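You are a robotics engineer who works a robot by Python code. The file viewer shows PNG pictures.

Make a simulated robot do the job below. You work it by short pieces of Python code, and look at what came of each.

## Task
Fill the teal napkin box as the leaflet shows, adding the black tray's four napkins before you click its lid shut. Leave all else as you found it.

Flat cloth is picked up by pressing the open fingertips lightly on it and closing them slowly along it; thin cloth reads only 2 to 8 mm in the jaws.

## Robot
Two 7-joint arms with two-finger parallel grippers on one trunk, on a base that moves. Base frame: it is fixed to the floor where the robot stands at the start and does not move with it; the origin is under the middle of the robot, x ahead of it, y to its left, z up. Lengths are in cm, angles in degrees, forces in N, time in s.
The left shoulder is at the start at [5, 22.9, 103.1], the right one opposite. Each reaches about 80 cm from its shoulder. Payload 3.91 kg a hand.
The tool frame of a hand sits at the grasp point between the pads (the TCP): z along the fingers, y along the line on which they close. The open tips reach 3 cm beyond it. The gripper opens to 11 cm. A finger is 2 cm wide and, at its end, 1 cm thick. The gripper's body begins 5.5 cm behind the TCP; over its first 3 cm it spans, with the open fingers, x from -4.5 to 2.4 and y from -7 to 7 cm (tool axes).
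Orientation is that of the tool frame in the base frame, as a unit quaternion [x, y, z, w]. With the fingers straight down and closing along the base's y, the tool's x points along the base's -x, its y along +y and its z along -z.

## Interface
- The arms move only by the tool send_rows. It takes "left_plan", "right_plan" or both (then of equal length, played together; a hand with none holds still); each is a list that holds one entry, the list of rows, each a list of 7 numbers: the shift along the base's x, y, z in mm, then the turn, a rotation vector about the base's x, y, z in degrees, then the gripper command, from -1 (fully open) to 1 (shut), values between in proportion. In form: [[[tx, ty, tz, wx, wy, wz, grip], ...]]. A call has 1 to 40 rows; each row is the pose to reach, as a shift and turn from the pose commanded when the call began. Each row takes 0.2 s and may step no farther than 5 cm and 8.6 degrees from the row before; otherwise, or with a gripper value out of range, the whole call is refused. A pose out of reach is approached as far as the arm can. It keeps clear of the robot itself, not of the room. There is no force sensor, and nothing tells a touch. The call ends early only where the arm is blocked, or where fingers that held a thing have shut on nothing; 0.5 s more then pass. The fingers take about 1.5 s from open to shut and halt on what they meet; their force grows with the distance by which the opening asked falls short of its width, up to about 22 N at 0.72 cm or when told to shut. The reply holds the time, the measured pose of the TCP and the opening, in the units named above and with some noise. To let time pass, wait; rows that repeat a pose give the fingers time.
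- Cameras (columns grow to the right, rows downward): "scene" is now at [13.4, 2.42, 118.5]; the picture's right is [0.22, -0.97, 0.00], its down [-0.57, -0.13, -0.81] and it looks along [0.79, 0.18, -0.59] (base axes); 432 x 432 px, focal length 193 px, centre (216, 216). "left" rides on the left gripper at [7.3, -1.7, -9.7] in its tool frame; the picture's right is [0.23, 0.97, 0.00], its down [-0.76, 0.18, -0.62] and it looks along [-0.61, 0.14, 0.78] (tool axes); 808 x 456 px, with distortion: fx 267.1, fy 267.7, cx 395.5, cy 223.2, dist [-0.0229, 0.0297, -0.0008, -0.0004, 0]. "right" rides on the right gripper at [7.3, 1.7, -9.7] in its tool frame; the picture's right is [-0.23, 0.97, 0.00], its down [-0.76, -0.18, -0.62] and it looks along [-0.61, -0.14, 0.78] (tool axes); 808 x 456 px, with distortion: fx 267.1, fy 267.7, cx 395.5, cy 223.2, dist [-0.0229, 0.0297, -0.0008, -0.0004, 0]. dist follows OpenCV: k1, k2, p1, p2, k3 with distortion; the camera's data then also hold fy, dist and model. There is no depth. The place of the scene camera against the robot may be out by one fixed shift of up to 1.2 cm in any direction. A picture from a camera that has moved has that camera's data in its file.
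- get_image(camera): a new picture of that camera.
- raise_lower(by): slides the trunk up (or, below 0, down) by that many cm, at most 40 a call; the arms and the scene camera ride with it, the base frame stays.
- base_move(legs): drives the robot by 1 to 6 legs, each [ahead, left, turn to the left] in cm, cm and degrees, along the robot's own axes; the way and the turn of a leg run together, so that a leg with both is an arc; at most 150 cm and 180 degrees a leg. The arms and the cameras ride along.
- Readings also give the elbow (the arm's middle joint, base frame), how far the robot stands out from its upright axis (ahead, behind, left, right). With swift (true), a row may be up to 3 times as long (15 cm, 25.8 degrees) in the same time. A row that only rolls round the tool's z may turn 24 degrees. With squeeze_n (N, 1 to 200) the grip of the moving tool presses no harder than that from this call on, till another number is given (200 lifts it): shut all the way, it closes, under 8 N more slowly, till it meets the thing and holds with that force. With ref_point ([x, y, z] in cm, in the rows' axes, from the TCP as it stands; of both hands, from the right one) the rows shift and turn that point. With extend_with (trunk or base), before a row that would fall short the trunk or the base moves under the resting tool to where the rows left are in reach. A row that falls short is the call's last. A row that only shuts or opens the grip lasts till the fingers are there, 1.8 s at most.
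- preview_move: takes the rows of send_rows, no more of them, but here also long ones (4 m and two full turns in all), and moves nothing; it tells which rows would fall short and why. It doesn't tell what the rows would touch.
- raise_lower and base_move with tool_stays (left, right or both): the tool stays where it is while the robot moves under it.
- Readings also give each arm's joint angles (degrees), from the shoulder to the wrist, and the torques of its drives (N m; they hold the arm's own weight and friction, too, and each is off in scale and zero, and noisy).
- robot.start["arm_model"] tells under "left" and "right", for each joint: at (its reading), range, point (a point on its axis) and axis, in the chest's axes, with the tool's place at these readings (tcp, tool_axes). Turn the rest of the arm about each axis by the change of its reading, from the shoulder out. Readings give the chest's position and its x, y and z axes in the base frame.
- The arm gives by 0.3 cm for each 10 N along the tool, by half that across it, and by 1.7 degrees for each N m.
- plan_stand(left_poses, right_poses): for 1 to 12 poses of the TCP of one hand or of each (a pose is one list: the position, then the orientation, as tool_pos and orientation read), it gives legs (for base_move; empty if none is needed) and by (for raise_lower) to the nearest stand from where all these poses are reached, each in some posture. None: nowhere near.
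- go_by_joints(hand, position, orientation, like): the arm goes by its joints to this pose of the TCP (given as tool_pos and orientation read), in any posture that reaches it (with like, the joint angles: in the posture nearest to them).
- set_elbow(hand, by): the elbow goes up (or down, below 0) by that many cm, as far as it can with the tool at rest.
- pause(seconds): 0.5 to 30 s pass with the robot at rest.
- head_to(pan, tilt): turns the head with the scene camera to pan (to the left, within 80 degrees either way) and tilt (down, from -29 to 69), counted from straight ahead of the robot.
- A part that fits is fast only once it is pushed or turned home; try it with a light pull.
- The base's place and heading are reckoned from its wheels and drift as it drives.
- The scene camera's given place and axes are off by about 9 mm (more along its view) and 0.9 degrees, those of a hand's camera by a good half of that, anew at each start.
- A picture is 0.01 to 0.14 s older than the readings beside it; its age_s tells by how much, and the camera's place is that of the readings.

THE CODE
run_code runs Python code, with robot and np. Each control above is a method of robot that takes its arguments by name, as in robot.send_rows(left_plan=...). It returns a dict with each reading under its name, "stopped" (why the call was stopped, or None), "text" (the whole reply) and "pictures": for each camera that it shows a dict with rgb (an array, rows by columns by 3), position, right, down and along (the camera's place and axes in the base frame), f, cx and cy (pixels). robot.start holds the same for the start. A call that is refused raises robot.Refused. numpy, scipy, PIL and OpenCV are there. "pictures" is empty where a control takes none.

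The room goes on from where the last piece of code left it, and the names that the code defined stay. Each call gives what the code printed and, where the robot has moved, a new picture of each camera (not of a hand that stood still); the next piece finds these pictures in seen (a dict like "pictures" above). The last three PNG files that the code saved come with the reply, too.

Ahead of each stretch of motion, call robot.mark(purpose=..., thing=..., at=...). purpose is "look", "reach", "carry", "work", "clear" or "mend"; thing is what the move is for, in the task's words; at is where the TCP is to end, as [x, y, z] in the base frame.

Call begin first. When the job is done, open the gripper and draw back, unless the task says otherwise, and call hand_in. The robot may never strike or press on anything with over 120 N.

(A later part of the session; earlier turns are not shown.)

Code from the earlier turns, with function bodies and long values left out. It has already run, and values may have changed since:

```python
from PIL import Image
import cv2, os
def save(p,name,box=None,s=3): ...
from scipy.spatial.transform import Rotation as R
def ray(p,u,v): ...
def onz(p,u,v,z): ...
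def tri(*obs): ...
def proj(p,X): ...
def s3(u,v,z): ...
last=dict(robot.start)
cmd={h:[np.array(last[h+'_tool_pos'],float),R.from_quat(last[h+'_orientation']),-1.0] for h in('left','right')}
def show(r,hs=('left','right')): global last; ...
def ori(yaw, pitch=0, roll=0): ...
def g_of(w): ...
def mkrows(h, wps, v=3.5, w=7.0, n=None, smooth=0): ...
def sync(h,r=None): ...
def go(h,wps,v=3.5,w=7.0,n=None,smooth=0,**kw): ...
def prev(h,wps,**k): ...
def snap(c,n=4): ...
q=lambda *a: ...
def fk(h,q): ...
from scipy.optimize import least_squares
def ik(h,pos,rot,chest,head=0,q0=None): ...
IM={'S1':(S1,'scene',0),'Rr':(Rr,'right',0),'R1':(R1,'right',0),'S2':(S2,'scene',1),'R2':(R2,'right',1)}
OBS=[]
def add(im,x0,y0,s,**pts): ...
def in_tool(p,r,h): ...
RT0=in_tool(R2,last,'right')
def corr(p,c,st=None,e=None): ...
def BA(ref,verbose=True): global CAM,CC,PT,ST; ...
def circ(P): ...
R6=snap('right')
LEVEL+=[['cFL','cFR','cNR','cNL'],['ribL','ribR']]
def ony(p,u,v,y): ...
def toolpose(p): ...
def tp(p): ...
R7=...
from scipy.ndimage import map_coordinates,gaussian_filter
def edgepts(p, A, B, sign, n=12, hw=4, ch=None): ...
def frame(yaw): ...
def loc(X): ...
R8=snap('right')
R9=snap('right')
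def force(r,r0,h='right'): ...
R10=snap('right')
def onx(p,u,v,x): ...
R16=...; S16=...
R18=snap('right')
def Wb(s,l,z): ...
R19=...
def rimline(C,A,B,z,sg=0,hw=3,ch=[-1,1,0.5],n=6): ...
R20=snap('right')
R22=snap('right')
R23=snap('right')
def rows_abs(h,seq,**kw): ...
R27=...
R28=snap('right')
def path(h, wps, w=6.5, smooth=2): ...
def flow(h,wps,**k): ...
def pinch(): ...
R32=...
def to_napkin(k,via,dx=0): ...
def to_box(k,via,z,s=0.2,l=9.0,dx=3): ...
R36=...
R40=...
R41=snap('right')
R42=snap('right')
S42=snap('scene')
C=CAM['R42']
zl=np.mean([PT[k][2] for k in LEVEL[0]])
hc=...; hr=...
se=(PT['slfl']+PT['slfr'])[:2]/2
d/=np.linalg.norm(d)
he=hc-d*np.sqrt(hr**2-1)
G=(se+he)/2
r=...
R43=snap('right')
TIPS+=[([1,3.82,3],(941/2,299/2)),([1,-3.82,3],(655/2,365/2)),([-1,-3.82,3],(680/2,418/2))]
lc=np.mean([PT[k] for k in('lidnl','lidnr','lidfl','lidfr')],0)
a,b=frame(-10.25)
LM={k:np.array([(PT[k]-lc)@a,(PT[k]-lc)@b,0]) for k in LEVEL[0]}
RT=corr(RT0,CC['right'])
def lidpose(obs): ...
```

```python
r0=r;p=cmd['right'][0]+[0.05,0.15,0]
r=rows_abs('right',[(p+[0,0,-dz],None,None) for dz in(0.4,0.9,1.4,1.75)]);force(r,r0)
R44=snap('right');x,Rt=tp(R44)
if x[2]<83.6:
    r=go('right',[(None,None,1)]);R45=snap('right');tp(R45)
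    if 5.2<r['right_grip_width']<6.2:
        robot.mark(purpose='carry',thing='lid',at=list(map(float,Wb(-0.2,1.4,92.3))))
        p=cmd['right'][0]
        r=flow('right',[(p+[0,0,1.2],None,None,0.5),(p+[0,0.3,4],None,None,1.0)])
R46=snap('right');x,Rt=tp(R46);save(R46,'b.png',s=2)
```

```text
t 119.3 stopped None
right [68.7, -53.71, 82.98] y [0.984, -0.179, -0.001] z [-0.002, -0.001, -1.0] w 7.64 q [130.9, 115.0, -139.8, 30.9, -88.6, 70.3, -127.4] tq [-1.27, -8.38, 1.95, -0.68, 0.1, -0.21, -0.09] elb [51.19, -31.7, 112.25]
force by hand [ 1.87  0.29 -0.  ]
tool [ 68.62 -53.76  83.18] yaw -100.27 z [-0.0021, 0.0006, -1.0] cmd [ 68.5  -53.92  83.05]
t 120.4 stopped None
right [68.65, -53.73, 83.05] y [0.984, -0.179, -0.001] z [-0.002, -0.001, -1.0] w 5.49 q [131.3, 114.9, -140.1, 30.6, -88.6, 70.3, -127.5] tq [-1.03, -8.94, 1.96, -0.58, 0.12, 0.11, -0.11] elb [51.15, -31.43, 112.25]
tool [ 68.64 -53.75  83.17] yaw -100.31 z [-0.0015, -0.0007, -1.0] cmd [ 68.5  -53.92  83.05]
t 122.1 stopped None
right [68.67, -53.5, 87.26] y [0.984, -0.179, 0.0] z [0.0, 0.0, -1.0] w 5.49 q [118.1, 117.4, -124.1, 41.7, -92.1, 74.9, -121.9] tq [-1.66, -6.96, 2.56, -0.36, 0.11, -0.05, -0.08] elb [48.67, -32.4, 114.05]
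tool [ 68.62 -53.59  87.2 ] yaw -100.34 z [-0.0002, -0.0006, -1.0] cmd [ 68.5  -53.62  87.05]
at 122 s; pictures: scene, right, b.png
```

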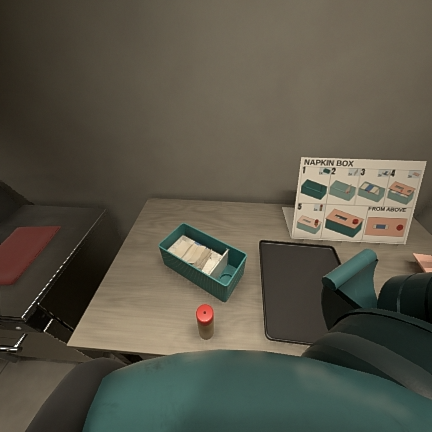

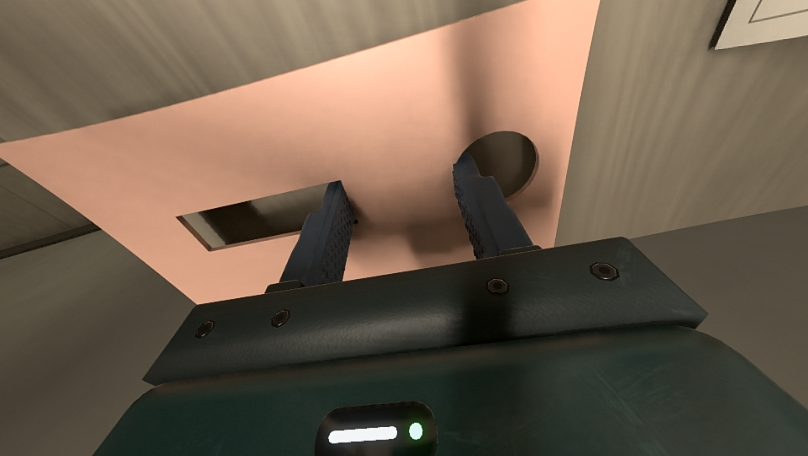

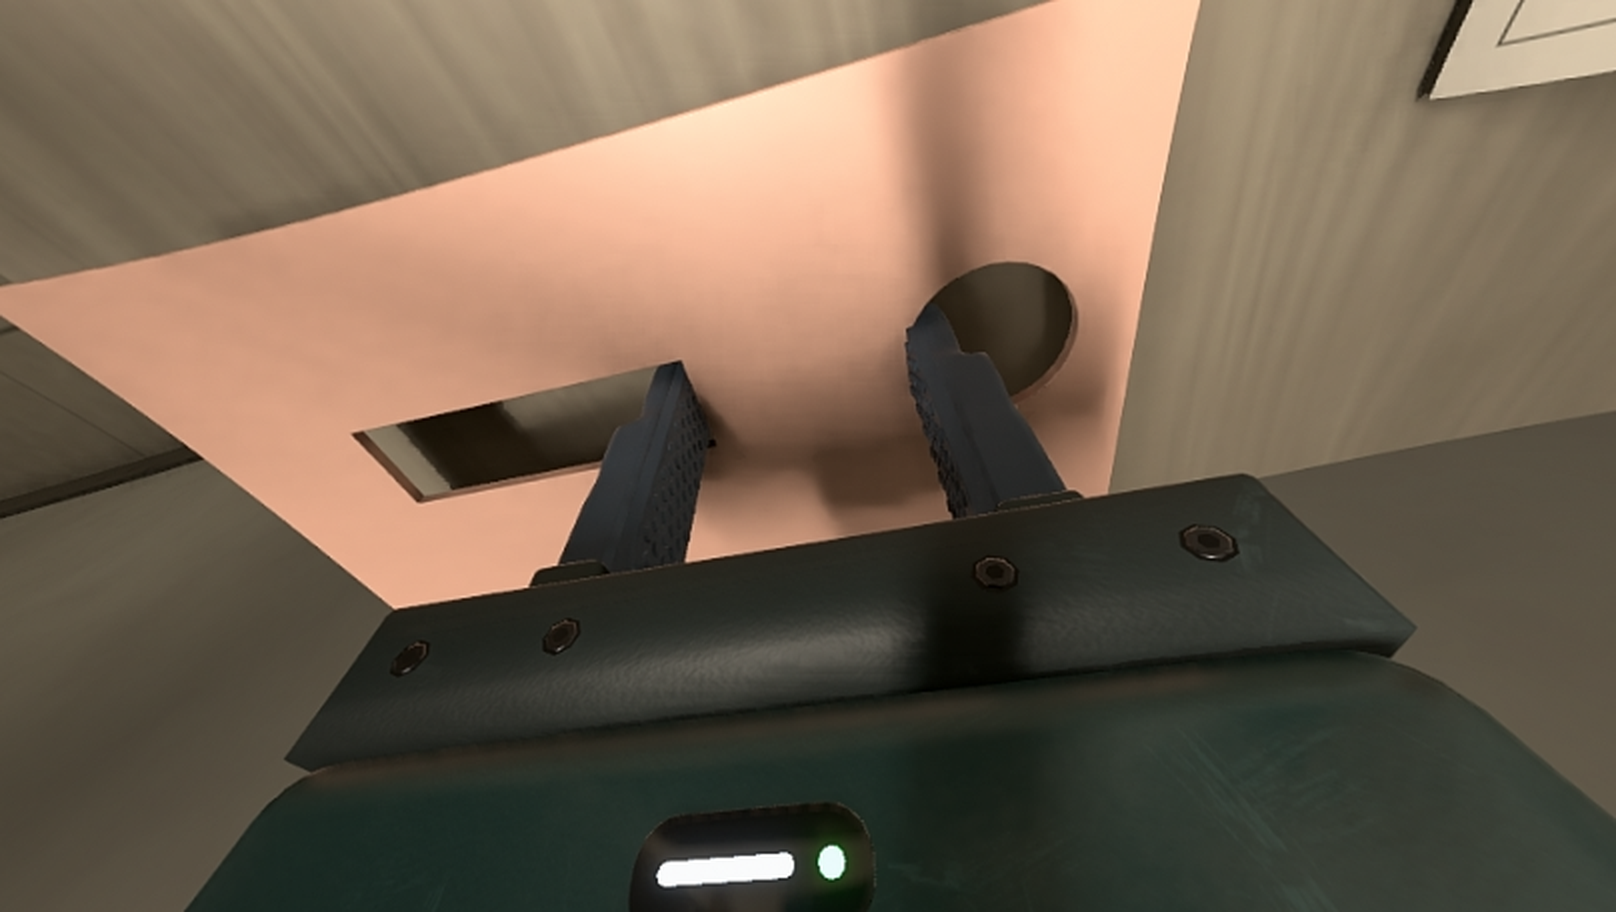

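```python
LL,LW=12.7,6.39
LEDG=[((-LL+.5,LW),(LL-.5,LW),(0,1)),((LL,LW-.5),(LL,-3.5),(1,0)),((-LL,LW-1.5),(-LL,-5.5),(-1,0)),((-7.8,1.4),(0,1.4),(0,-1)),((-7.6,-1.4),(-2,-1.4),(0,1)),((-8.155,1.1),(-8.155,-1.1),(1,0))]
R0L=R.from_matrix(np.array([[0,1,0],[1,0,0],[0,0,-1]]).T)
def find(g,c,nn,sign,hw):
    ss=np.arange(-hw,hw,0.05);t=np.array([nn[1],-nn[0]])
    pr=np.mean([map_coordinates(g,[c[1]+k*t[1]+ss*nn[1]-.5,c[0]+k*t[0]+ss*nn[0]-.5],order=3,prefilter=False) for k in(-1.5,0,1.5)],0)
    dd=np.gradient(pr)*sign*20;i=np.argmax(dd);return c+ss[i]*nn,dd[i],(3<i<len(ss)-4)
def lidfit(p,x0=(0,-4.4,2.15,0,0,0)):
    g=p['rgb'].astype(float)@[1,0,0];x=np.array(x0,float);T=lambda x,P:(R.from_rotvec(x[3:])*R0L).apply(P)+x[:3]
    for hw in(7,3):
        D=[]
        for A,B,n in LEDG:
            for a in np.linspace(0,1,12):
                P=np.r_[np.array(A)*(1-a)+np.array(B)*a,0];t=np.r_[np.array(B)-A,0]*0.01
                c,c2,c3=proj(RT,T(x,np.array([P,P+t,P+np.r_[n,0]*0.1])))
                if not(8<c[0]<800 and 8<c[1]<300): continue
                nn=np.array([-(c2-c)[1],(c2-c)[0]]);nn/=np.linalg.norm(nn);nn*=np.sign(nn@(c3-c))
                e,m,ok=find(g,c,nn,-1,hw)
                if ok and m>5: D.append((P,e,nn))
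        P,E,N=map(np.array,zip(*D));s=least_squares(lambda x:((proj(RT,T(x,P))-E)*N).sum(1),x,loss='soft_l1',f_scale=.5);x=s.x
    print('lid in tool',x[:3],np.degrees(x[3:]),'n',len(D),'rms',s.fun.std().round(2));return x[:3],R.from_rotvec(x[3:])*R0L
lidfit(R45);Lp,Lr=lidfit(R46)
# box rim: outer edge against anything not bright teal, inner edge likewise
bx=np.array([-0.2,5.87,89.55,0.0,6.25,12.54,0.36])
def rimP(bx,side,a,inner):
    hs,hl=bx[4]-inner*bx[6],bx[5]-inner*bx[6]
    s=np.where(side==0,-hs,np.where(side==1,hs,a*4.8));l=np.where(side==2,-hl,np.where(side==3,hl,a*11.0))
    u,v=frame(-29.3+bx[3]);return Wb(bx[0],bx[1],bx[2])+np.outer(s,u)+np.outer(l,v)
views=dict(R6=R6,R7=R7,R8=R8,R9=R9,R10=R10,R16=R16,R18=R18,R19=R19,R20=R20,R22=R22,R23=R23,R27=R27,R28=R28,R32=R32,R40=R40,R41=R41)
def rimobs(p,cam):
    C=corr(p,CC[cam]);im=p['rgb'].astype(float);g=im@[-1,1,0.25];D=[]
    for side in range(4):
        for a in np.linspace(-1,1,16 if side<2 else 9):
            Q=rimP(bx,np.full(3,side),np.array([a,a+.01,a]),np.array([0,0,1]))
            cz=(Q[0]-C['position'])@C['along']
            if cz<0.4*np.linalg.norm(Q[0]-C['position']): continue
            c,c2,ci=proj(C,Q)
            if not(10<c[0]<im.shape[1]-10 and 8<c[1]<im.shape[0]-10): continue
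            nn=np.array([-(c2-c)[1],(c2-c)[0]]);nn/=np.linalg.norm(nn);nn*=np.sign(nn@(c-ci));w=nn@(c-ci)
            e1,m1,o1=find(g,c,nn,-1,4);e2,m2,o2=find(im[...,1],ci,nn,1,4)
            mid=((e1+e2)/2).astype(int);col=im[mid[1],mid[0]]
            if o1 and o2 and m1>3 and m2>5 and abs((e1-e2)@nn-w)<1.2 and col[1]>col[0]*1.1 and w>2.5: D+= [(side,a,0,e1,nn),(side,a,1,e2,nn)]
    return [np.array(z) for z in zip(*D)] if D else None
RO={k:rimobs(p,'right') for k,p in views.items()};RO={k:v for k,v in RO.items() if v is not None};print({k:len(v[0]) for k,v in RO.items()})
def fb(x):
    b,c,E=x[:7],x[7:13],x[13:].reshape(-1,6);res=[(c-CC['right'])/[.06,.06,.06,.12,.12,.12],(E/[.07,.07,.07,.08,.08,.08]).ravel()]
    for i,(k,(sd,a,inn,e,nn)) in enumerate(RO.items()): res.append(((proj(corr(views[k],c,None,E[i]),rimP(b,sd,a,inn))-e)*nn).sum(1)/0.5)
    return np.concatenate(res)
s=least_squares(fb,np.r_[bx,CC['right'],np.zeros(6*len(RO))],loss='soft_l1');bx=s.x[:7];CR=s.x[7:13];print('box',bx,'cam',CR,'was',CC['right'],'rms',s.fun.std());print(dict(zip(RO,s.x[13:].reshape(-1,6))))
```

```text
lid in tool [-0.09 -4.51  2.15] [-0.11  0.02 -0.18] n 67 rms 0.13
lid in tool [-0.09 -4.5   2.15] [-0.08  0.08 -0.16] n 59 rms 0.11
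{'R6': 32, 'R7': 62, 'R8': 52, 'R9': 66, 'R10': 20, 'R16': 14, 'R18': 8, 'R19': 8, 'R20': 26, 'R22': 28, 'R23': 2, 'R27': 2, 'R28': 4, 'R40': 4, 'R41': 2}
box [-0.21  5.84 89.71  0.09  6.2  12.48  0.36] cam [-0.21  0.12  0.08  0.06 -0.35  0.38] was [-0.22  0.15  0.1   0.12 -0.34  0.38] rms 0.4760139488901321
{'R6': array([-0.01,  0.01,  0.01, -0.02,  0.06, -0.04]), 'R7': array([-0.07, -0.01, -0.04,  0.01, -0.  , -0.13]), 'R8': array([-0.04, -0.03,  0.12,  0.01, -0.02, -0.12]), 'R9': array([-0.06,  0.  , -0.05, -0.02, -0.05,  0.  ]), 'R10': array([-0.01, -0.  ,  0.  , -0.01, -0.01,  0.01]), 'R16': array([-0.06, -0.07, -0.03,  0.02, -0.03,  0.05]), 'R18': array([ 0.01, -0.01,  0.01, -0.  ,  0.01,  0.  ]), 'R19': array([ 0.01,  0.05,  0.02, -0.02, -0.01,  0.02]), 'R20': array([ 0.05,  0.03, -0.04,  0.  , -0.01,  0.05]), 'R22': array([ 0.04,  0.  ,  0.06, -0.  , -0.01,  0.05]), 'R23': array([-0.01, -0.05, -0.02,  0.02, -0.01,  0.  ]), 'R27': array([ 0.03, -0.03,  0.02,  0.01,  0.02,  0.01]), 'R28': array([ 0.04,  0.01, -0.04, -0.01,  0.03, -0.  ]), 'R40': array([ 0.06,  0.05,  0.  , -0.01,  0.02, -0.  ]), 'R41': array([ 0.02,  0.  , -0.01, -0.  ,  0.01,  0.  ])}
at 122 s; pictures: none, as the robot has not moved
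```

```python
def overlay(p,cam,name,box,sc,extra=None,c=None):
    C=corr(p,CC[cam] if c is None else c);im=np.array(Image.fromarray(p['rgb']).crop(box).resize((int((box[2]-box[0])*sc),int((box[3]-box[1])*sc)),Image.LANCZOS))
    pts=[rimP(bx,np.full(25,sd),np.linspace(-1.1,1.1,25),np.full(25,inn)) for sd in range(4) for inn in((0,1) if cam!='scene' else (0,))]
    for u,v in proj(C,np.vstack(pts)): cv2.circle(im,(int((u-box[0])*sc),int((v-box[1])*sc)),2,(255,0,0),-1)
    if extra is not None:
        for u,v in proj(C,extra): cv2.circle(im,(int((u-box[0])*sc),int((v-box[1])*sc)),2,(0,0,255),-1)
    Image.fromarray(im).save(name)
overlay(R27,'right','a.png',(110,20,580,290),3);overlay(S42,'scene','b.png',(150,210,260,310),9);overlay(S16,'scene','c.png',(140,195,255,295),9)
```

```text
at 122 s; pictures: a.png, b.png, c.png
```

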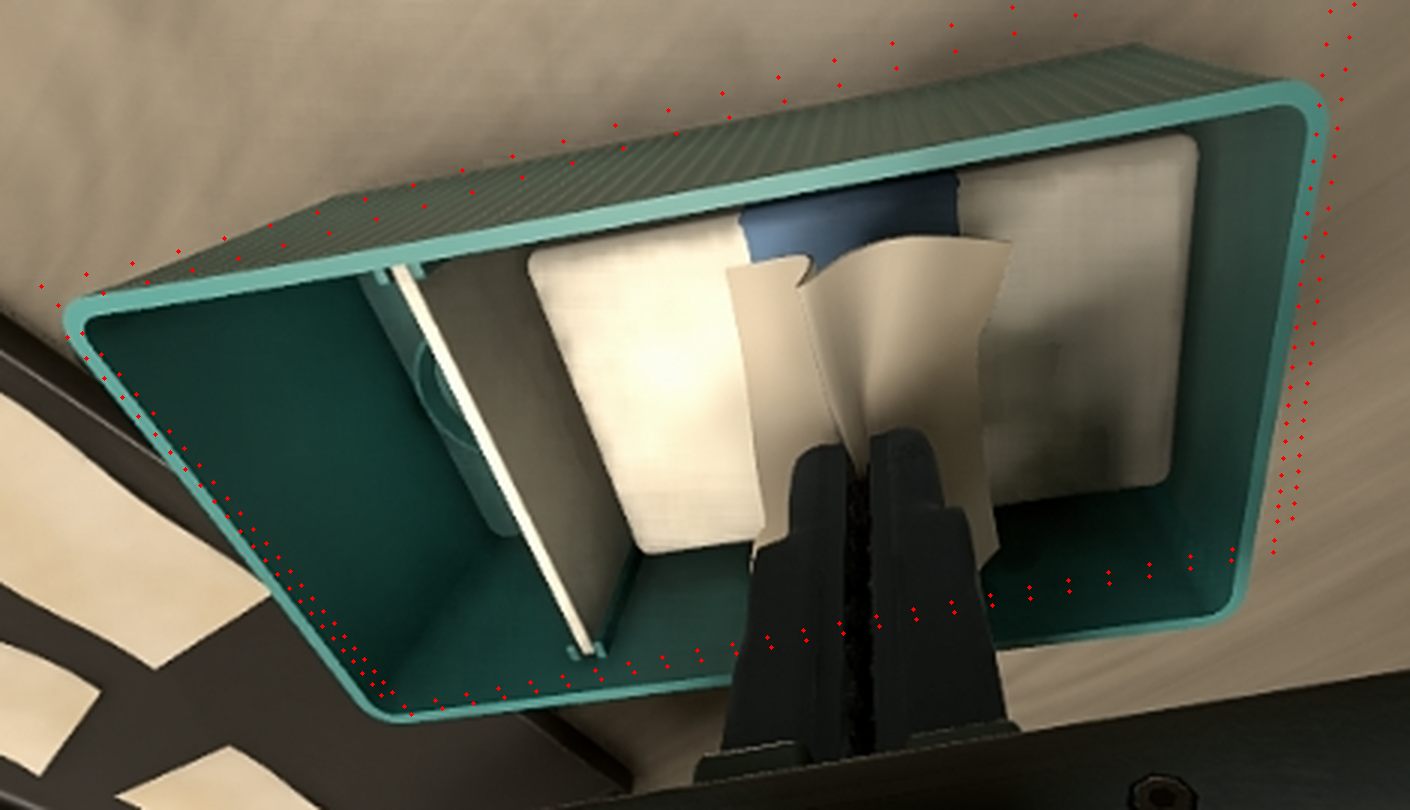

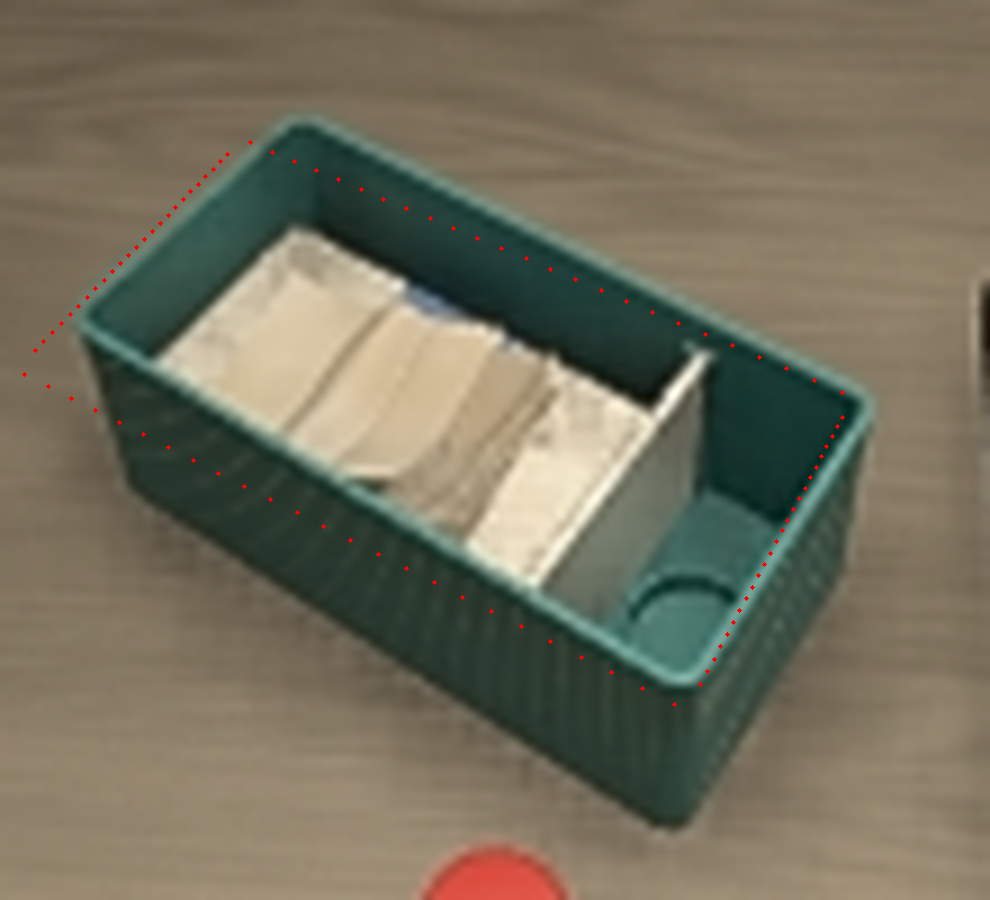

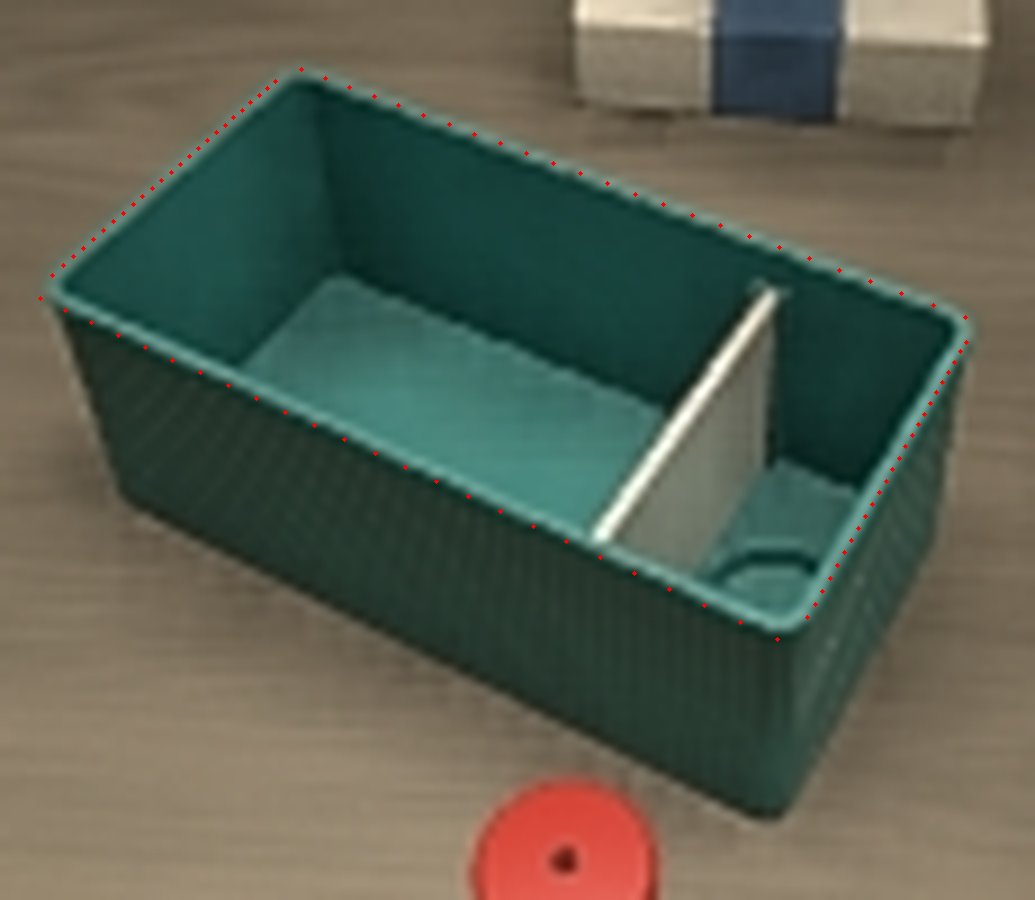

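```python
bx_old=bx.copy();early=['R6','R7','R8','R9','R10','R16','R18','R19','R20','R22'];late=['R23','R27','R28','R32','R36','R40','R41'];views['R36']=R36
RO={k:RO[k] for k in early}
C=corr(R27,CR)
W=loc([onz(C,110+u/3,20+v/3,89.7) for u,v in[(200,272),(1200,93),(500,710),(1150,634),(150,436),(300,635),(1315,210),(1262,520)]]);print(W)
yaw=-np.degrees(np.arctan2(W[1,0]-W[0,0],W[1,1]-W[0,1]));bx[3]=yaw;bx[0]=np.interp(5.8,W[:2,1],W[:2,0])+6.21;bx[1]=5.72
def fb(x):
    b,b2,c,E=x[:7],x[7:10],x[10:16],x[16:].reshape(-1,6);res=[(c-CC['right'])/[.06,.06,.06,.12,.12,.12],(E/[.07,.07,.07,.08,.08,.08]).ravel()]
    bb=b.copy();bb[[0,1,3]]=b2
    for i,(k,(sd,a,inn,e,nn)) in enumerate(RO.items()): res.append(((proj(corr(views[k],c,None,E[i]),rimP(bb if k in early else b,sd,a,inn))-e)*nn).sum(1)/0.5)
    return np.concatenate(res)
for it in range(2):
    for k in late:
        o=rimobs(views[k],'right')
        if o is not None: RO[k]=o
    s=least_squares(fb,np.r_[bx,bx_old[[0,1,3]],CR,np.zeros(6*len(RO))],loss='soft_l1');bx=s.x[:7];CR=s.x[10:16]
    print({k:len(v[0]) for k,v in RO.items()});print('box',bx,'cam',CR,'rms',s.fun.std())
print(dict(zip(RO,s.x[16:].reshape(-1,6))))
S46=snap('scene');overlay(S46,'scene','b.png',(150,210,260,310),9);overlay(R41,'right','a.png',(0,20,700,350),2,c=CR)
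```

```text
[[-6.   -3.13 89.7 ]
 [-4.46 15.95 89.7 ]
 [ 6.46 -3.63 89.7 ]
 [ 7.98 14.94 89.7 ]
 [-3.28 -6.79 89.7 ]
 [ 2.57 -7.44 89.7 ]
 [-2.02 18.11 89.7 ]
 [ 4.91 17.64 89.7 ]]
{'R6': 32, 'R7': 62, 'R8': 52, 'R9': 66, 'R10': 20, 'R16': 14, 'R18': 8, 'R19': 8, 'R20': 26, 'R22': 28, 'R23': 26, 'R27': 56, 'R28': 26, 'R32': 12, 'R40': 32}
box [ 0.99  5.36 89.7  -4.46  6.2  12.5   0.36] cam [-0.23  0.12  0.08  0.07 -0.36  0.39] rms 0.389012364544439
{'R6': 32, 'R7': 62, 'R8': 52, 'R9': 66, 'R10': 20, 'R16': 14, 'R18': 8, 'R19': 8, 'R20': 26, 'R22': 28, 'R23': 44, 'R27': 84, 'R28': 38, 'R32': 42, 'R40': 42, 'R36': 20, 'R41': 32}
box [ 1.    5.39 89.71 -4.48  6.2  12.49  0.36] cam [-0.23  0.13  0.08  0.08 -0.34  0.43] rms 0.4000806657955173
{'R6': array([-0.  ,  0.01,  0.  , -0.02,  0.07, -0.04]), 'R7': array([-0.04, -0.01, -0.05,  0.01,  0.01, -0.14]), 'R8': array([-0.01, -0.04,  0.11,  0.01, -0.01, -0.11]), 'R9': array([-0.03, -0.  , -0.05, -0.01, -0.03, -0.01]), 'R10': array([ 0.01, -0.01,  0.01, -0.01, -0.  ,  0.02]), 'R16': array([-0.06, -0.06, -0.03,  0.02, -0.03,  0.05]), 'R18': array([ 0.01, -0.01,  0.01, -0.  ,  0.  ,  0.  ]), 'R19': array([ 0.  ,  0.02,  0.01, -0.01, -0.01,  0.02]), 'R20': array([ 0.06, -0.  , -0.07,  0.01, -0.01,  0.05]), 'R22': array([ 0.06, -0.03,  0.03,  0.01, -0.01,  0.05]), 'R23': array([-0.05,  0.07, -0.02, -0.04, -0.01, -0.01]), 'R27': array([ 0.06,  0.01, -0.02,  0.01,  0.02,  0.04]), 'R28': array([-0.03,  0.02,  0.02, -0.03, -0.01, -0.02]), 'R32': array([ 0.03,  0.02, -0.07,  0.05, -0.01,  0.04]), 'R40': array([-0.03,  0.08,  0.01, -0.01, -0.02,  0.  ]), 'R36': array([ 0.06, -0.06,  0.06,  0.02,  0.04,  0.02]), 'R41': array([-0.03, -0.06,  0.02, -0.01,  0.02, -0.05])}
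at 122 s; pictures: b.png, a.png
```

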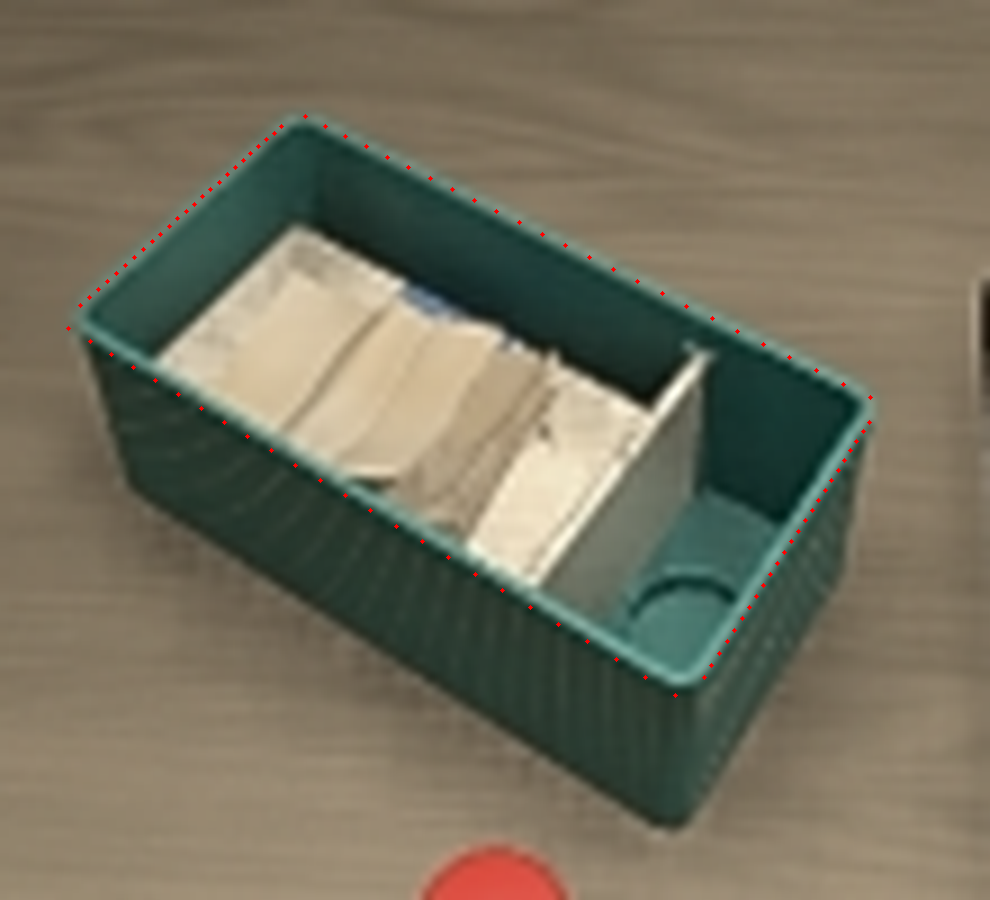

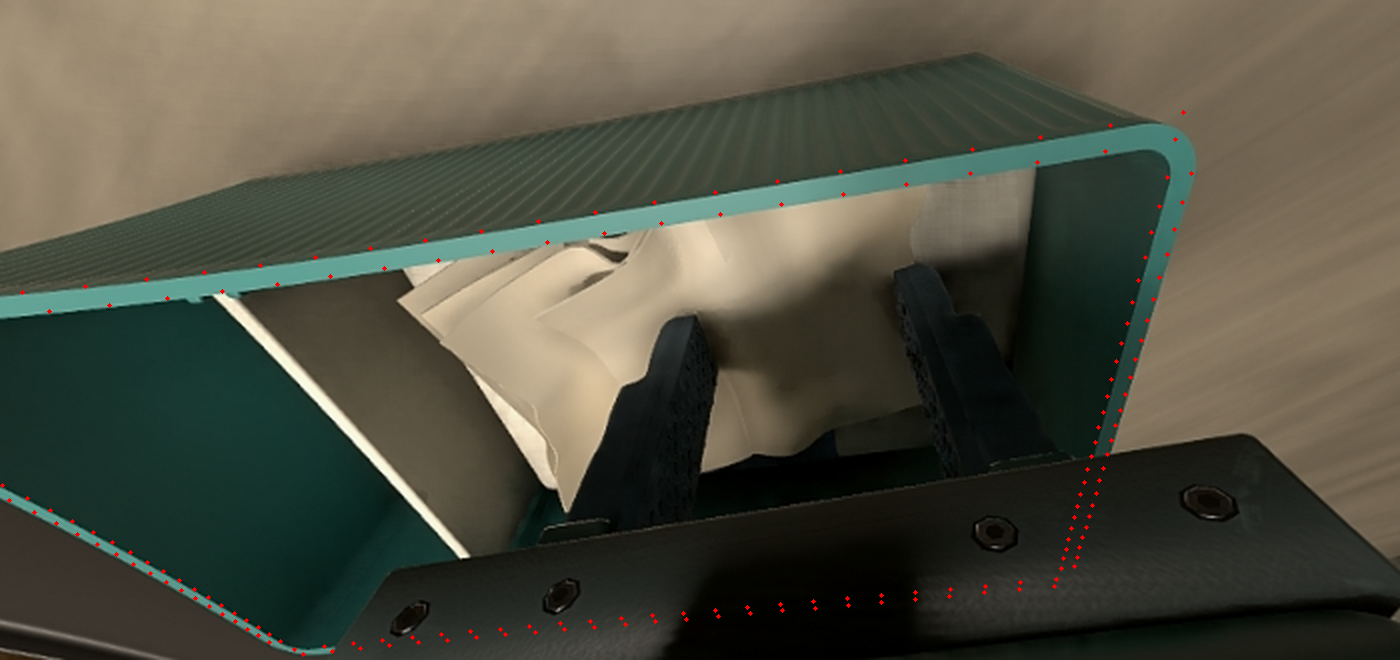

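```python
CC['right']=CR;RT=corr(RT0,CR);Lp,Lr=lidfit(R46)
BC=Wb(bx[0],bx[1],bx[2]);byaw=-29.3+bx[3];bs,bl=frame(byaw);print(BC,byaw)
def locb(X): X=np.atleast_2d(X)-BC;return np.c_[X@bs,X@bl,X[:,2]]
Rlid=R.from_euler('z',byaw-90,degrees=True);Rg=Rlid*Lr.inv();Pg=BC+[0,0,0.4]-Rg.apply(Lp);print(Pg,np.degrees((Rg*ori(byaw-180).inv()).as_rotvec()))
wp=[([69.5,-50,93],ori(-102),None,1.8),([72,-38,98.5],ori(-120),None,2.6),([74,0,99],ori(-188),None,3.0),([Pg[0],Pg[1]-2,98.5],ori(-211),None,2.2),([Pg[0],Pg[1],96.3],Rg,None,0.9)]
r=flow('right',wp,w=5.5)
R47=snap('right');S47=snap('scene');x,Rt=tp(R47);Lp,Lr=lidfit(R47)
def lidW(x,Rt,dz=0):
    t=np.linspace(-1,1,15);P=np.vstack([np.c_[t*LL,t*0+k*LW,t*0+dz] for k in(1,-1)]+[np.c_[t*0+k*LL,t*LW,t*0+dz] for k in(1,-1)]);return x+Rt.apply(Lr.apply(P)+Lp)
print('lid centre vs box',locb(x+Rt.apply(Lp)),np.degrees((Rt*Lr*Rlid.inv()).as_rotvec()))
overlay(R47,'right','a.png',(0,0,808,330),2);overlay(S47,'scene','b.png',(135,180,275,320),8,lidW(x,Rt))
```

```text
lid in tool [-0.07 -4.5   2.15] [-0.11  0.03 -0.12] n 59 rms 0.11
[76.21 20.21 89.71] -33.78332690386292
[73.75 16.43 92.25] [ 0.11 -0.04 -0.12]
t 129.0 stopped None
right [73.83, 16.47, 96.37] y [-0.557, -0.831, 0.003] z [-0.004, -0.001, -1.0] w 5.49 q [98.9, 51.2, -111.2, 115.5, -90.7, 74.9, 126.7] tq [7.8, -1.2, 4.66, 0.54, -0.03, -0.19, -0.12] elb [73.35, -12.53, 123.12]
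tool [73.91 16.39 96.33] yaw 145.98 z [-0.0054, -0.0007, -1.0] cmd [73.75 16.43 96.3 ]
lid in tool [-0.05 -4.46  2.16] [ 0.08 -0.06 -0.25] n 65 rms 0.24
lid centre vs box [[ 0.17 -0.    4.45]] [0.06 0.31 0.01]
at 129 s; pictures: scene, right, a.png, b.png
```

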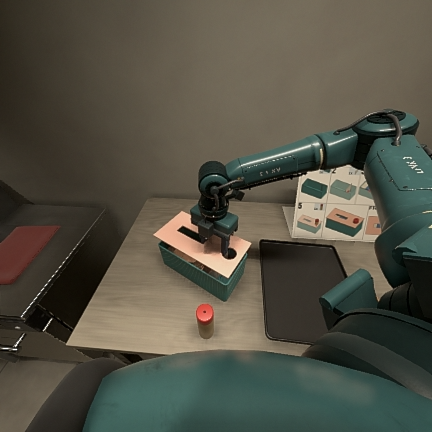

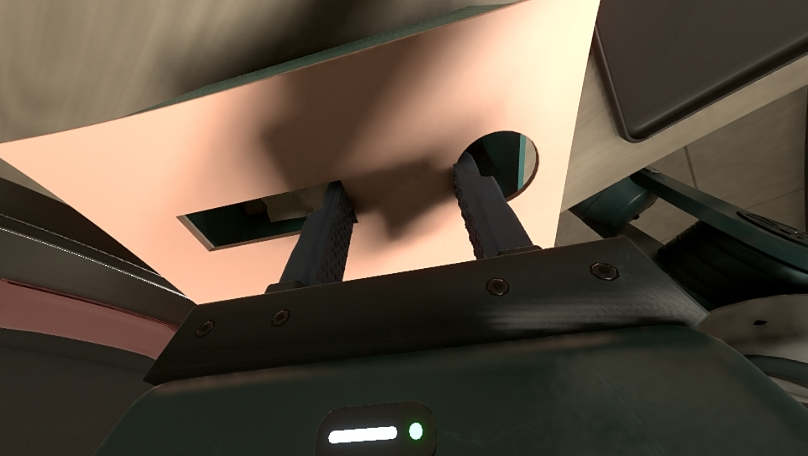

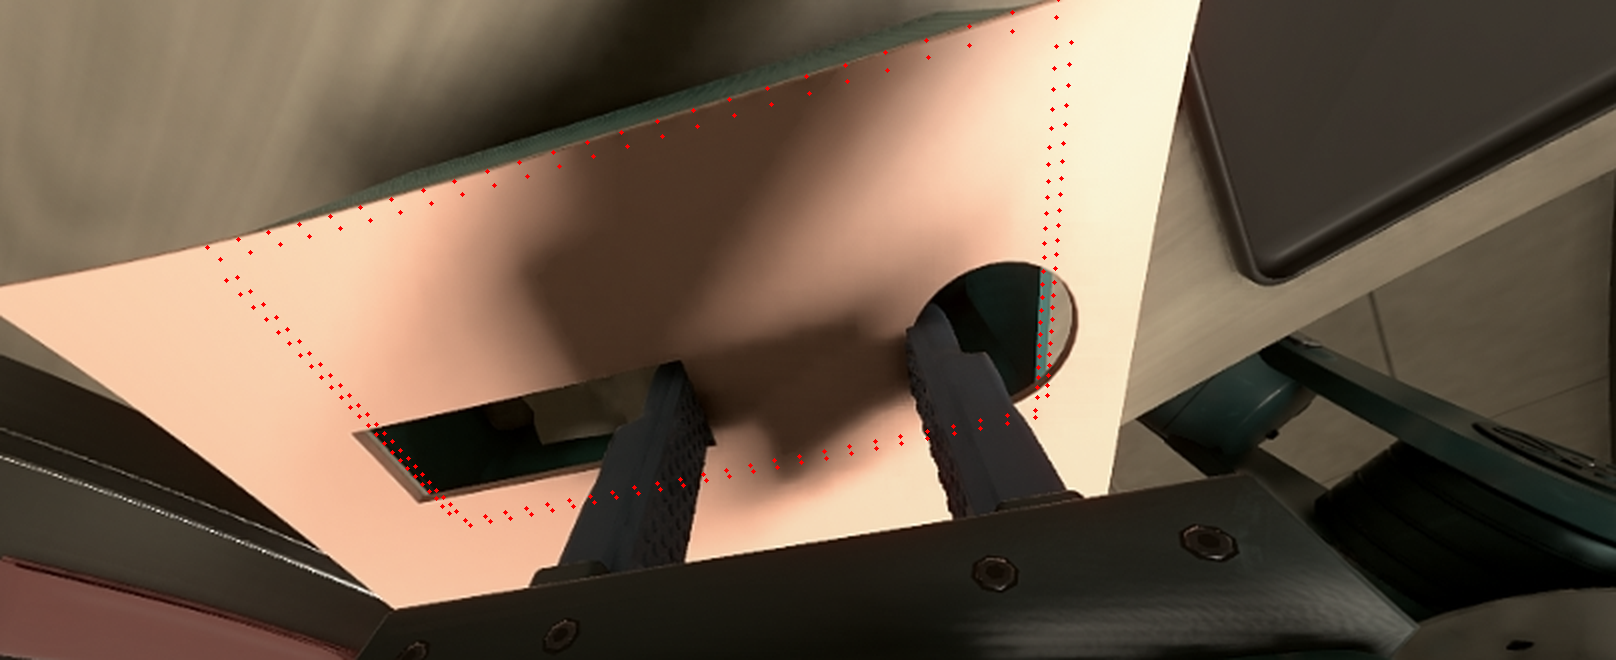

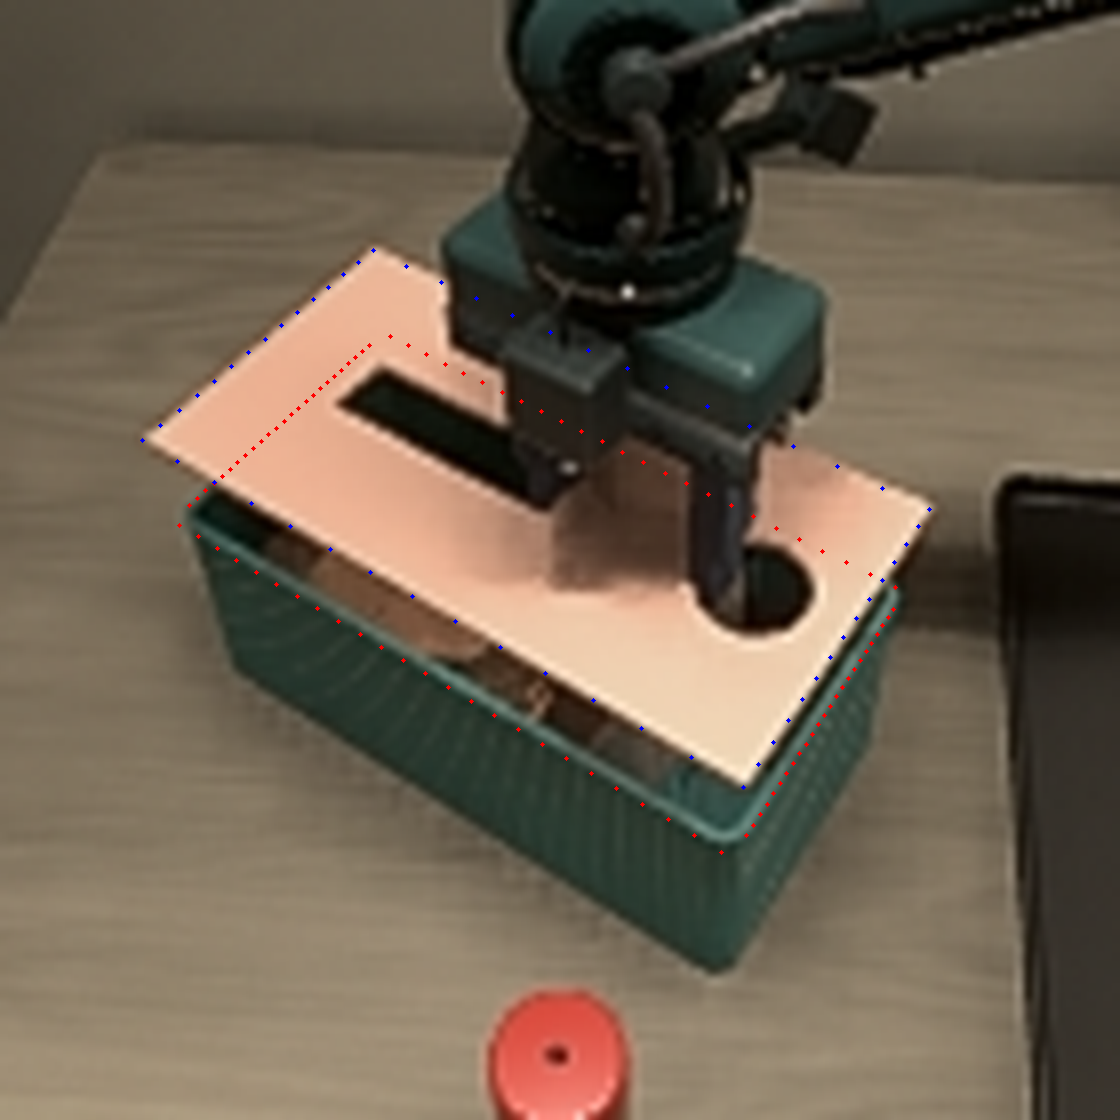

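```python
Lp,Lr=lidfit(R46);C=corr(R47,CR)
def rl(C,A,B,z,sg,hw,ch,n=5): return locb([onz(C,u,v,z) for u,v in edgepts(C,A,B,sg,hw=hw,ch=ch,n=n)])[:,:2]
print('end inner',rl(C,(519.5,142),(517.5,180),89.71,0,2.5,[0,1,0]).tolist())
print('end outer',rl(C,(525,142),(523.5,178),89.71,0,2.5,[-1,1,0]).tolist())
print('far foot',rl(C,(215,85),(455,11),80.1,0,4,[-1,1,0],8))
print('lid centre',locb(x+Rt.apply(Lp)),np.degrees((Rt*Lr*Rlid.inv()).as_rotvec()))
C27=corr(R27,CR);print('near foot in R27',rl(C27,(230,83),(475,37),80.1,0,4,[-1,1,0],6))
save(R47,'a.png',(110,0,560,200),3.5)
```

```text
lid in tool [-0.07 -4.5   2.15] [-0.11  0.03 -0.12] n 59 rms 0.11
end inner [[-0.8296678530329142, -12.046096453227504], [-1.4859851405497084, -12.05802691291443], [-2.163955316264086, -12.038023312594708], [-2.8845302458059905, -12.046954992218854], [-3.635156304592656, -12.035941554106463]]
end outer [[-0.9209329226771439, -12.41073277584156], [-1.5344538140832817, -12.399417480522299], [-2.181615277614912, -12.406909565220793], [-2.8529899340472995, -12.394827305981776], [-3.559307609741914, -12.392368283696124]]
far foot [[  6.25  10.59]
 [  6.22   7.25]
 [  6.23   4.01]
 [  6.23   0.9 ]
 [  6.24  -2.09]
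 [  6.22  -4.96]
 [  6.22  -7.72]
 [  6.24 -10.36]]
lid centre [[0.16 0.04 4.46]] [-0.15  0.35 -0.12]
near foot in R27 [[ -6.15 -10.78]
 [ -6.16  -6.21]
 [ -6.18  -1.79]
 [ -6.18   2.47]
 [ -6.21   6.56]
 [ -6.18  10.51]]
at 129 s; pictures: a.png
```

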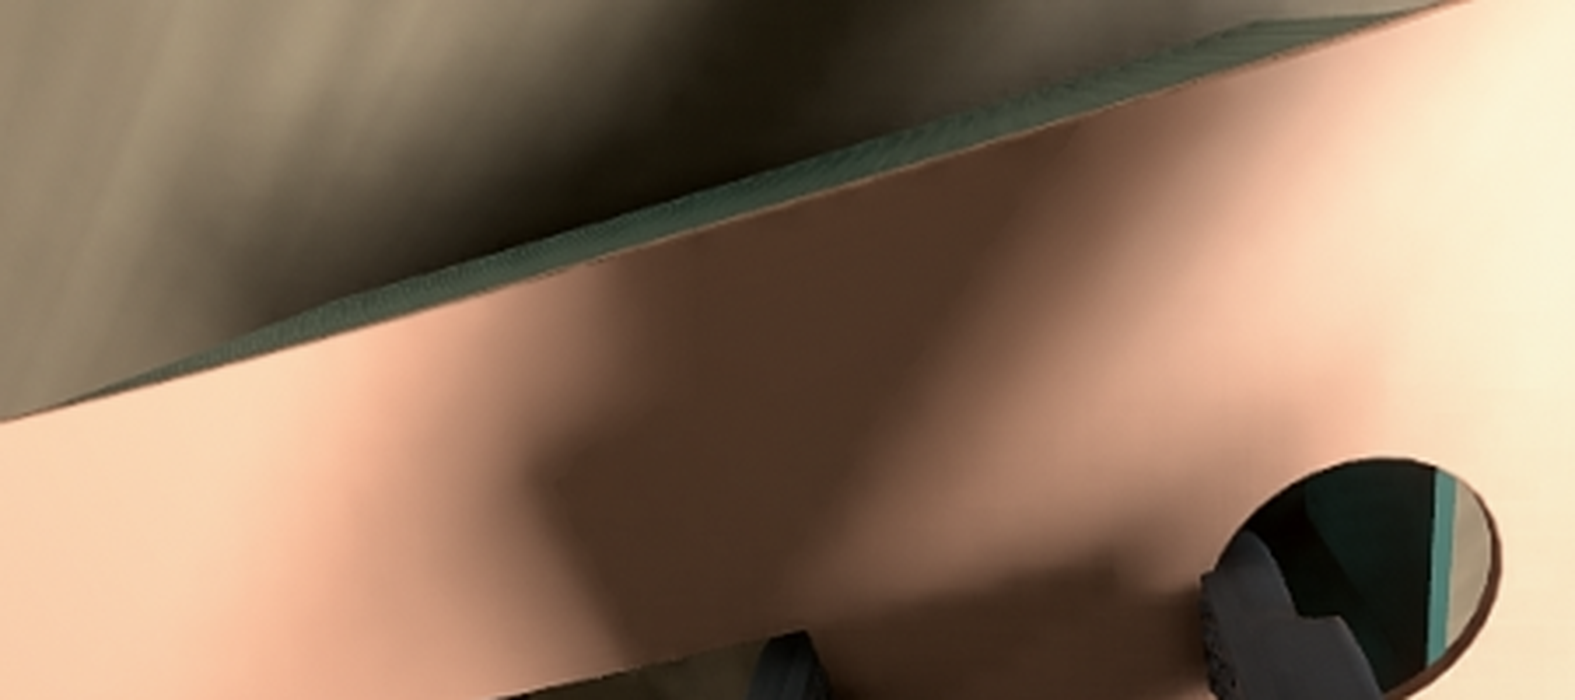

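```python
r0=r;p=cmd['right'][0]-0.11*bs+0.04*bl;Rc=R.from_rotvec([0.1,-0.2,0.08],degrees=True)*cmd['right'][1]
r=flow('right',[([p[0],p[1],95.3],Rc,None,0.7),([p[0],p[1],93.5],None,None,0.8),([p[0],p[1],92.25],None,None,0.35)]);force(r,r0)
R48=snap('right');S48=snap('scene');x,Rt=tp(R48);Lp,Lr=lidfit(R48)
print('lid centre vs box',locb(x+Rt.apply(Lp)),np.degrees((Rt*Lr*Rlid.inv()).as_rotvec()))
save(S48,'b.png',(135,180,275,320),8)
```

```text
t 130.8 stopped None
right [73.86, 16.54, 92.41] y [-0.559, -0.829, -0.005] z [-0.0, 0.006, -1.0] w 5.49 q [94.0, 50.1, -113.0, 114.0, -96.1, 70.5, 127.8] tq [7.64, -1.39, 4.22, 0.14, -0.02, -0.07, -0.05] elb [73.61, -11.72, 121.46]
force by hand [ 0.7   0.32 -1.48]
tool [73.82 16.52 92.49] yaw 146.14 z [0.0027, 0.0037, -1.0] cmd [73.68 16.53 92.25]
lid in tool [-0.05 -4.47  2.15] [ 0.04 -0.06 -0.26] n 63 rms 0.19
lid centre vs box [[0.03 0.08 0.64]] [ 0.27 -0.13  0.18]
at 131 s; pictures: scene, right, b.png
```

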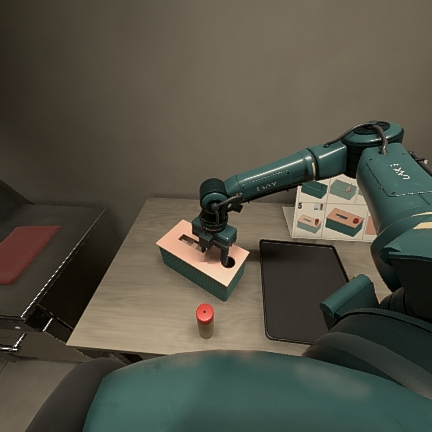

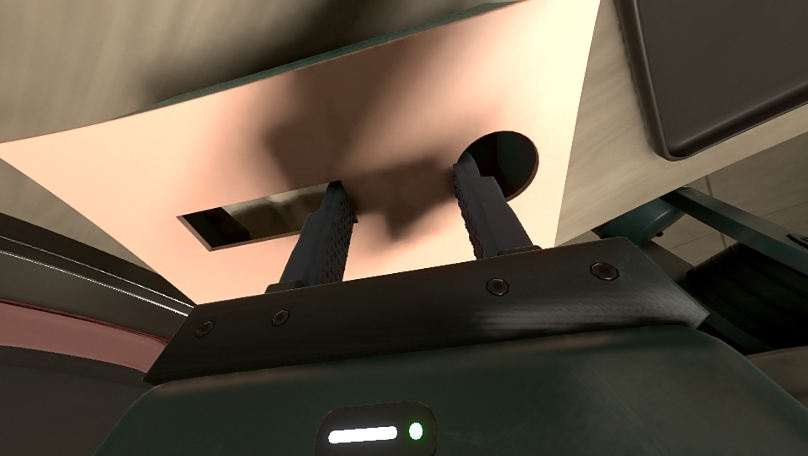

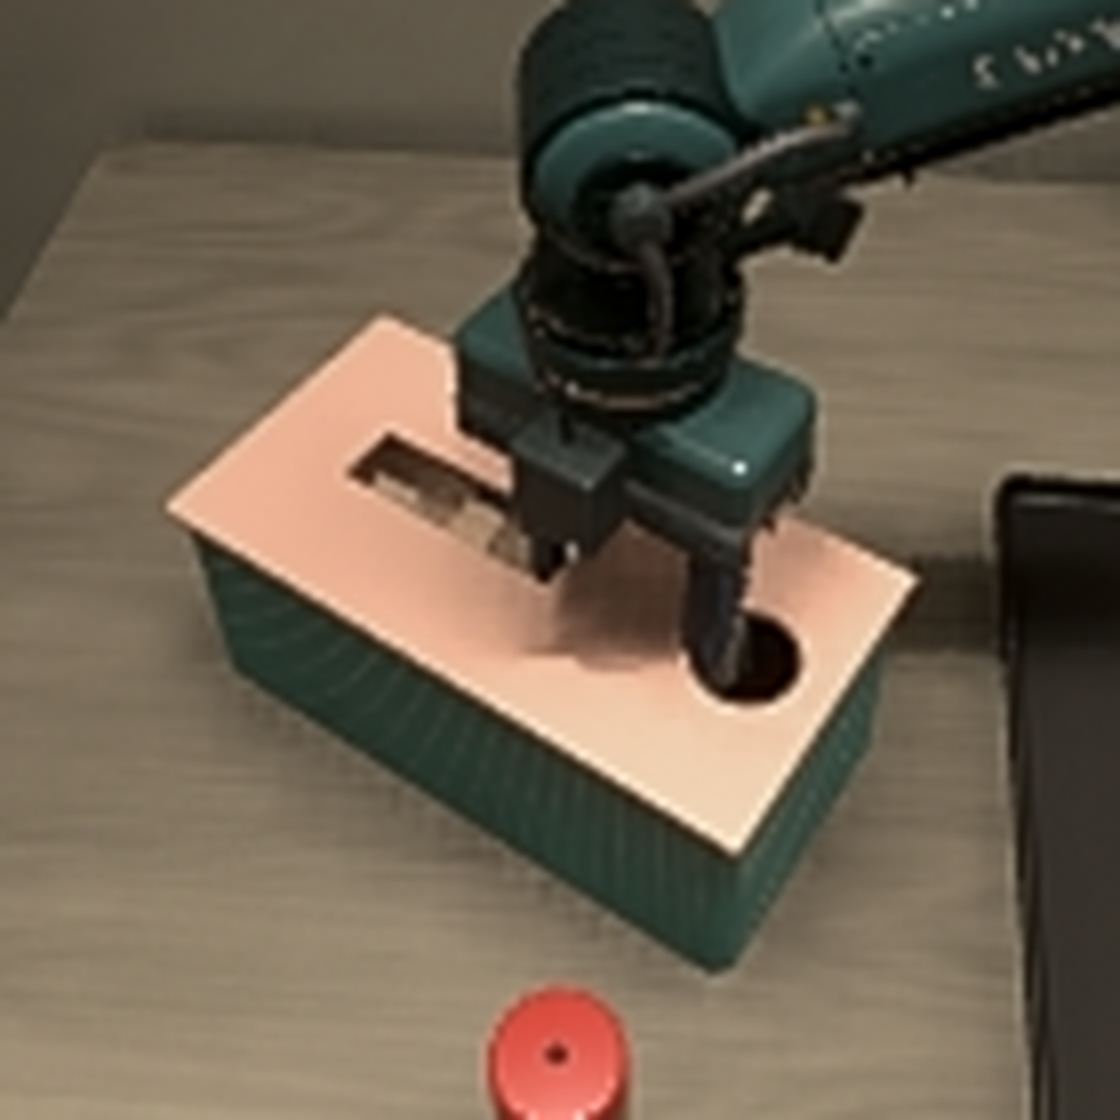

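```python
robot.mark(purpose='work',thing='lid',at=[float(p[0]),float(p[1]),92.1])
r=flow('right',[([p[0],p[1],91.05],None,None,0.25)]);force(r,r0)
R49=snap('right');S49=snap('scene');x,Rt=tp(R49);Lp,Lr=lidfit(R49)
print('lid centre vs box',locb(x+Rt.apply(Lp)),np.degrees((Rt*Lr*Rlid.inv()).as_rotvec()))
save(S49,'b.png',(135,180,275,320),8)
```

```text
t 132.0 stopped None
right [73.86, 16.6, 92.21] y [-0.557, -0.831, -0.007] z [0.006, 0.005, -1.0] w 5.52 q [93.5, 49.8, -112.9, 113.6, -96.4, 70.4, 127.8] tq [3.25, -1.65, 0.39, 0.05, -0.33, -1.77, 0.03] elb [73.85, -11.61, 121.35]
force by hand [  1.31   3.39 -16.49]
tool [73.9  16.62 92.28] yaw 146.07 z [0.0056, 0.005, -1.0] cmd [73.68 16.53 91.05]
lid in tool [-0.05 -4.47  2.16] [-0.17 -0.2  -0.26] n 63 rms 0.19
lid centre vs box [[0.04 0.21 0.44]] [ 0.26 -0.06  0.11]
at 132 s; pictures: scene, b.png
```

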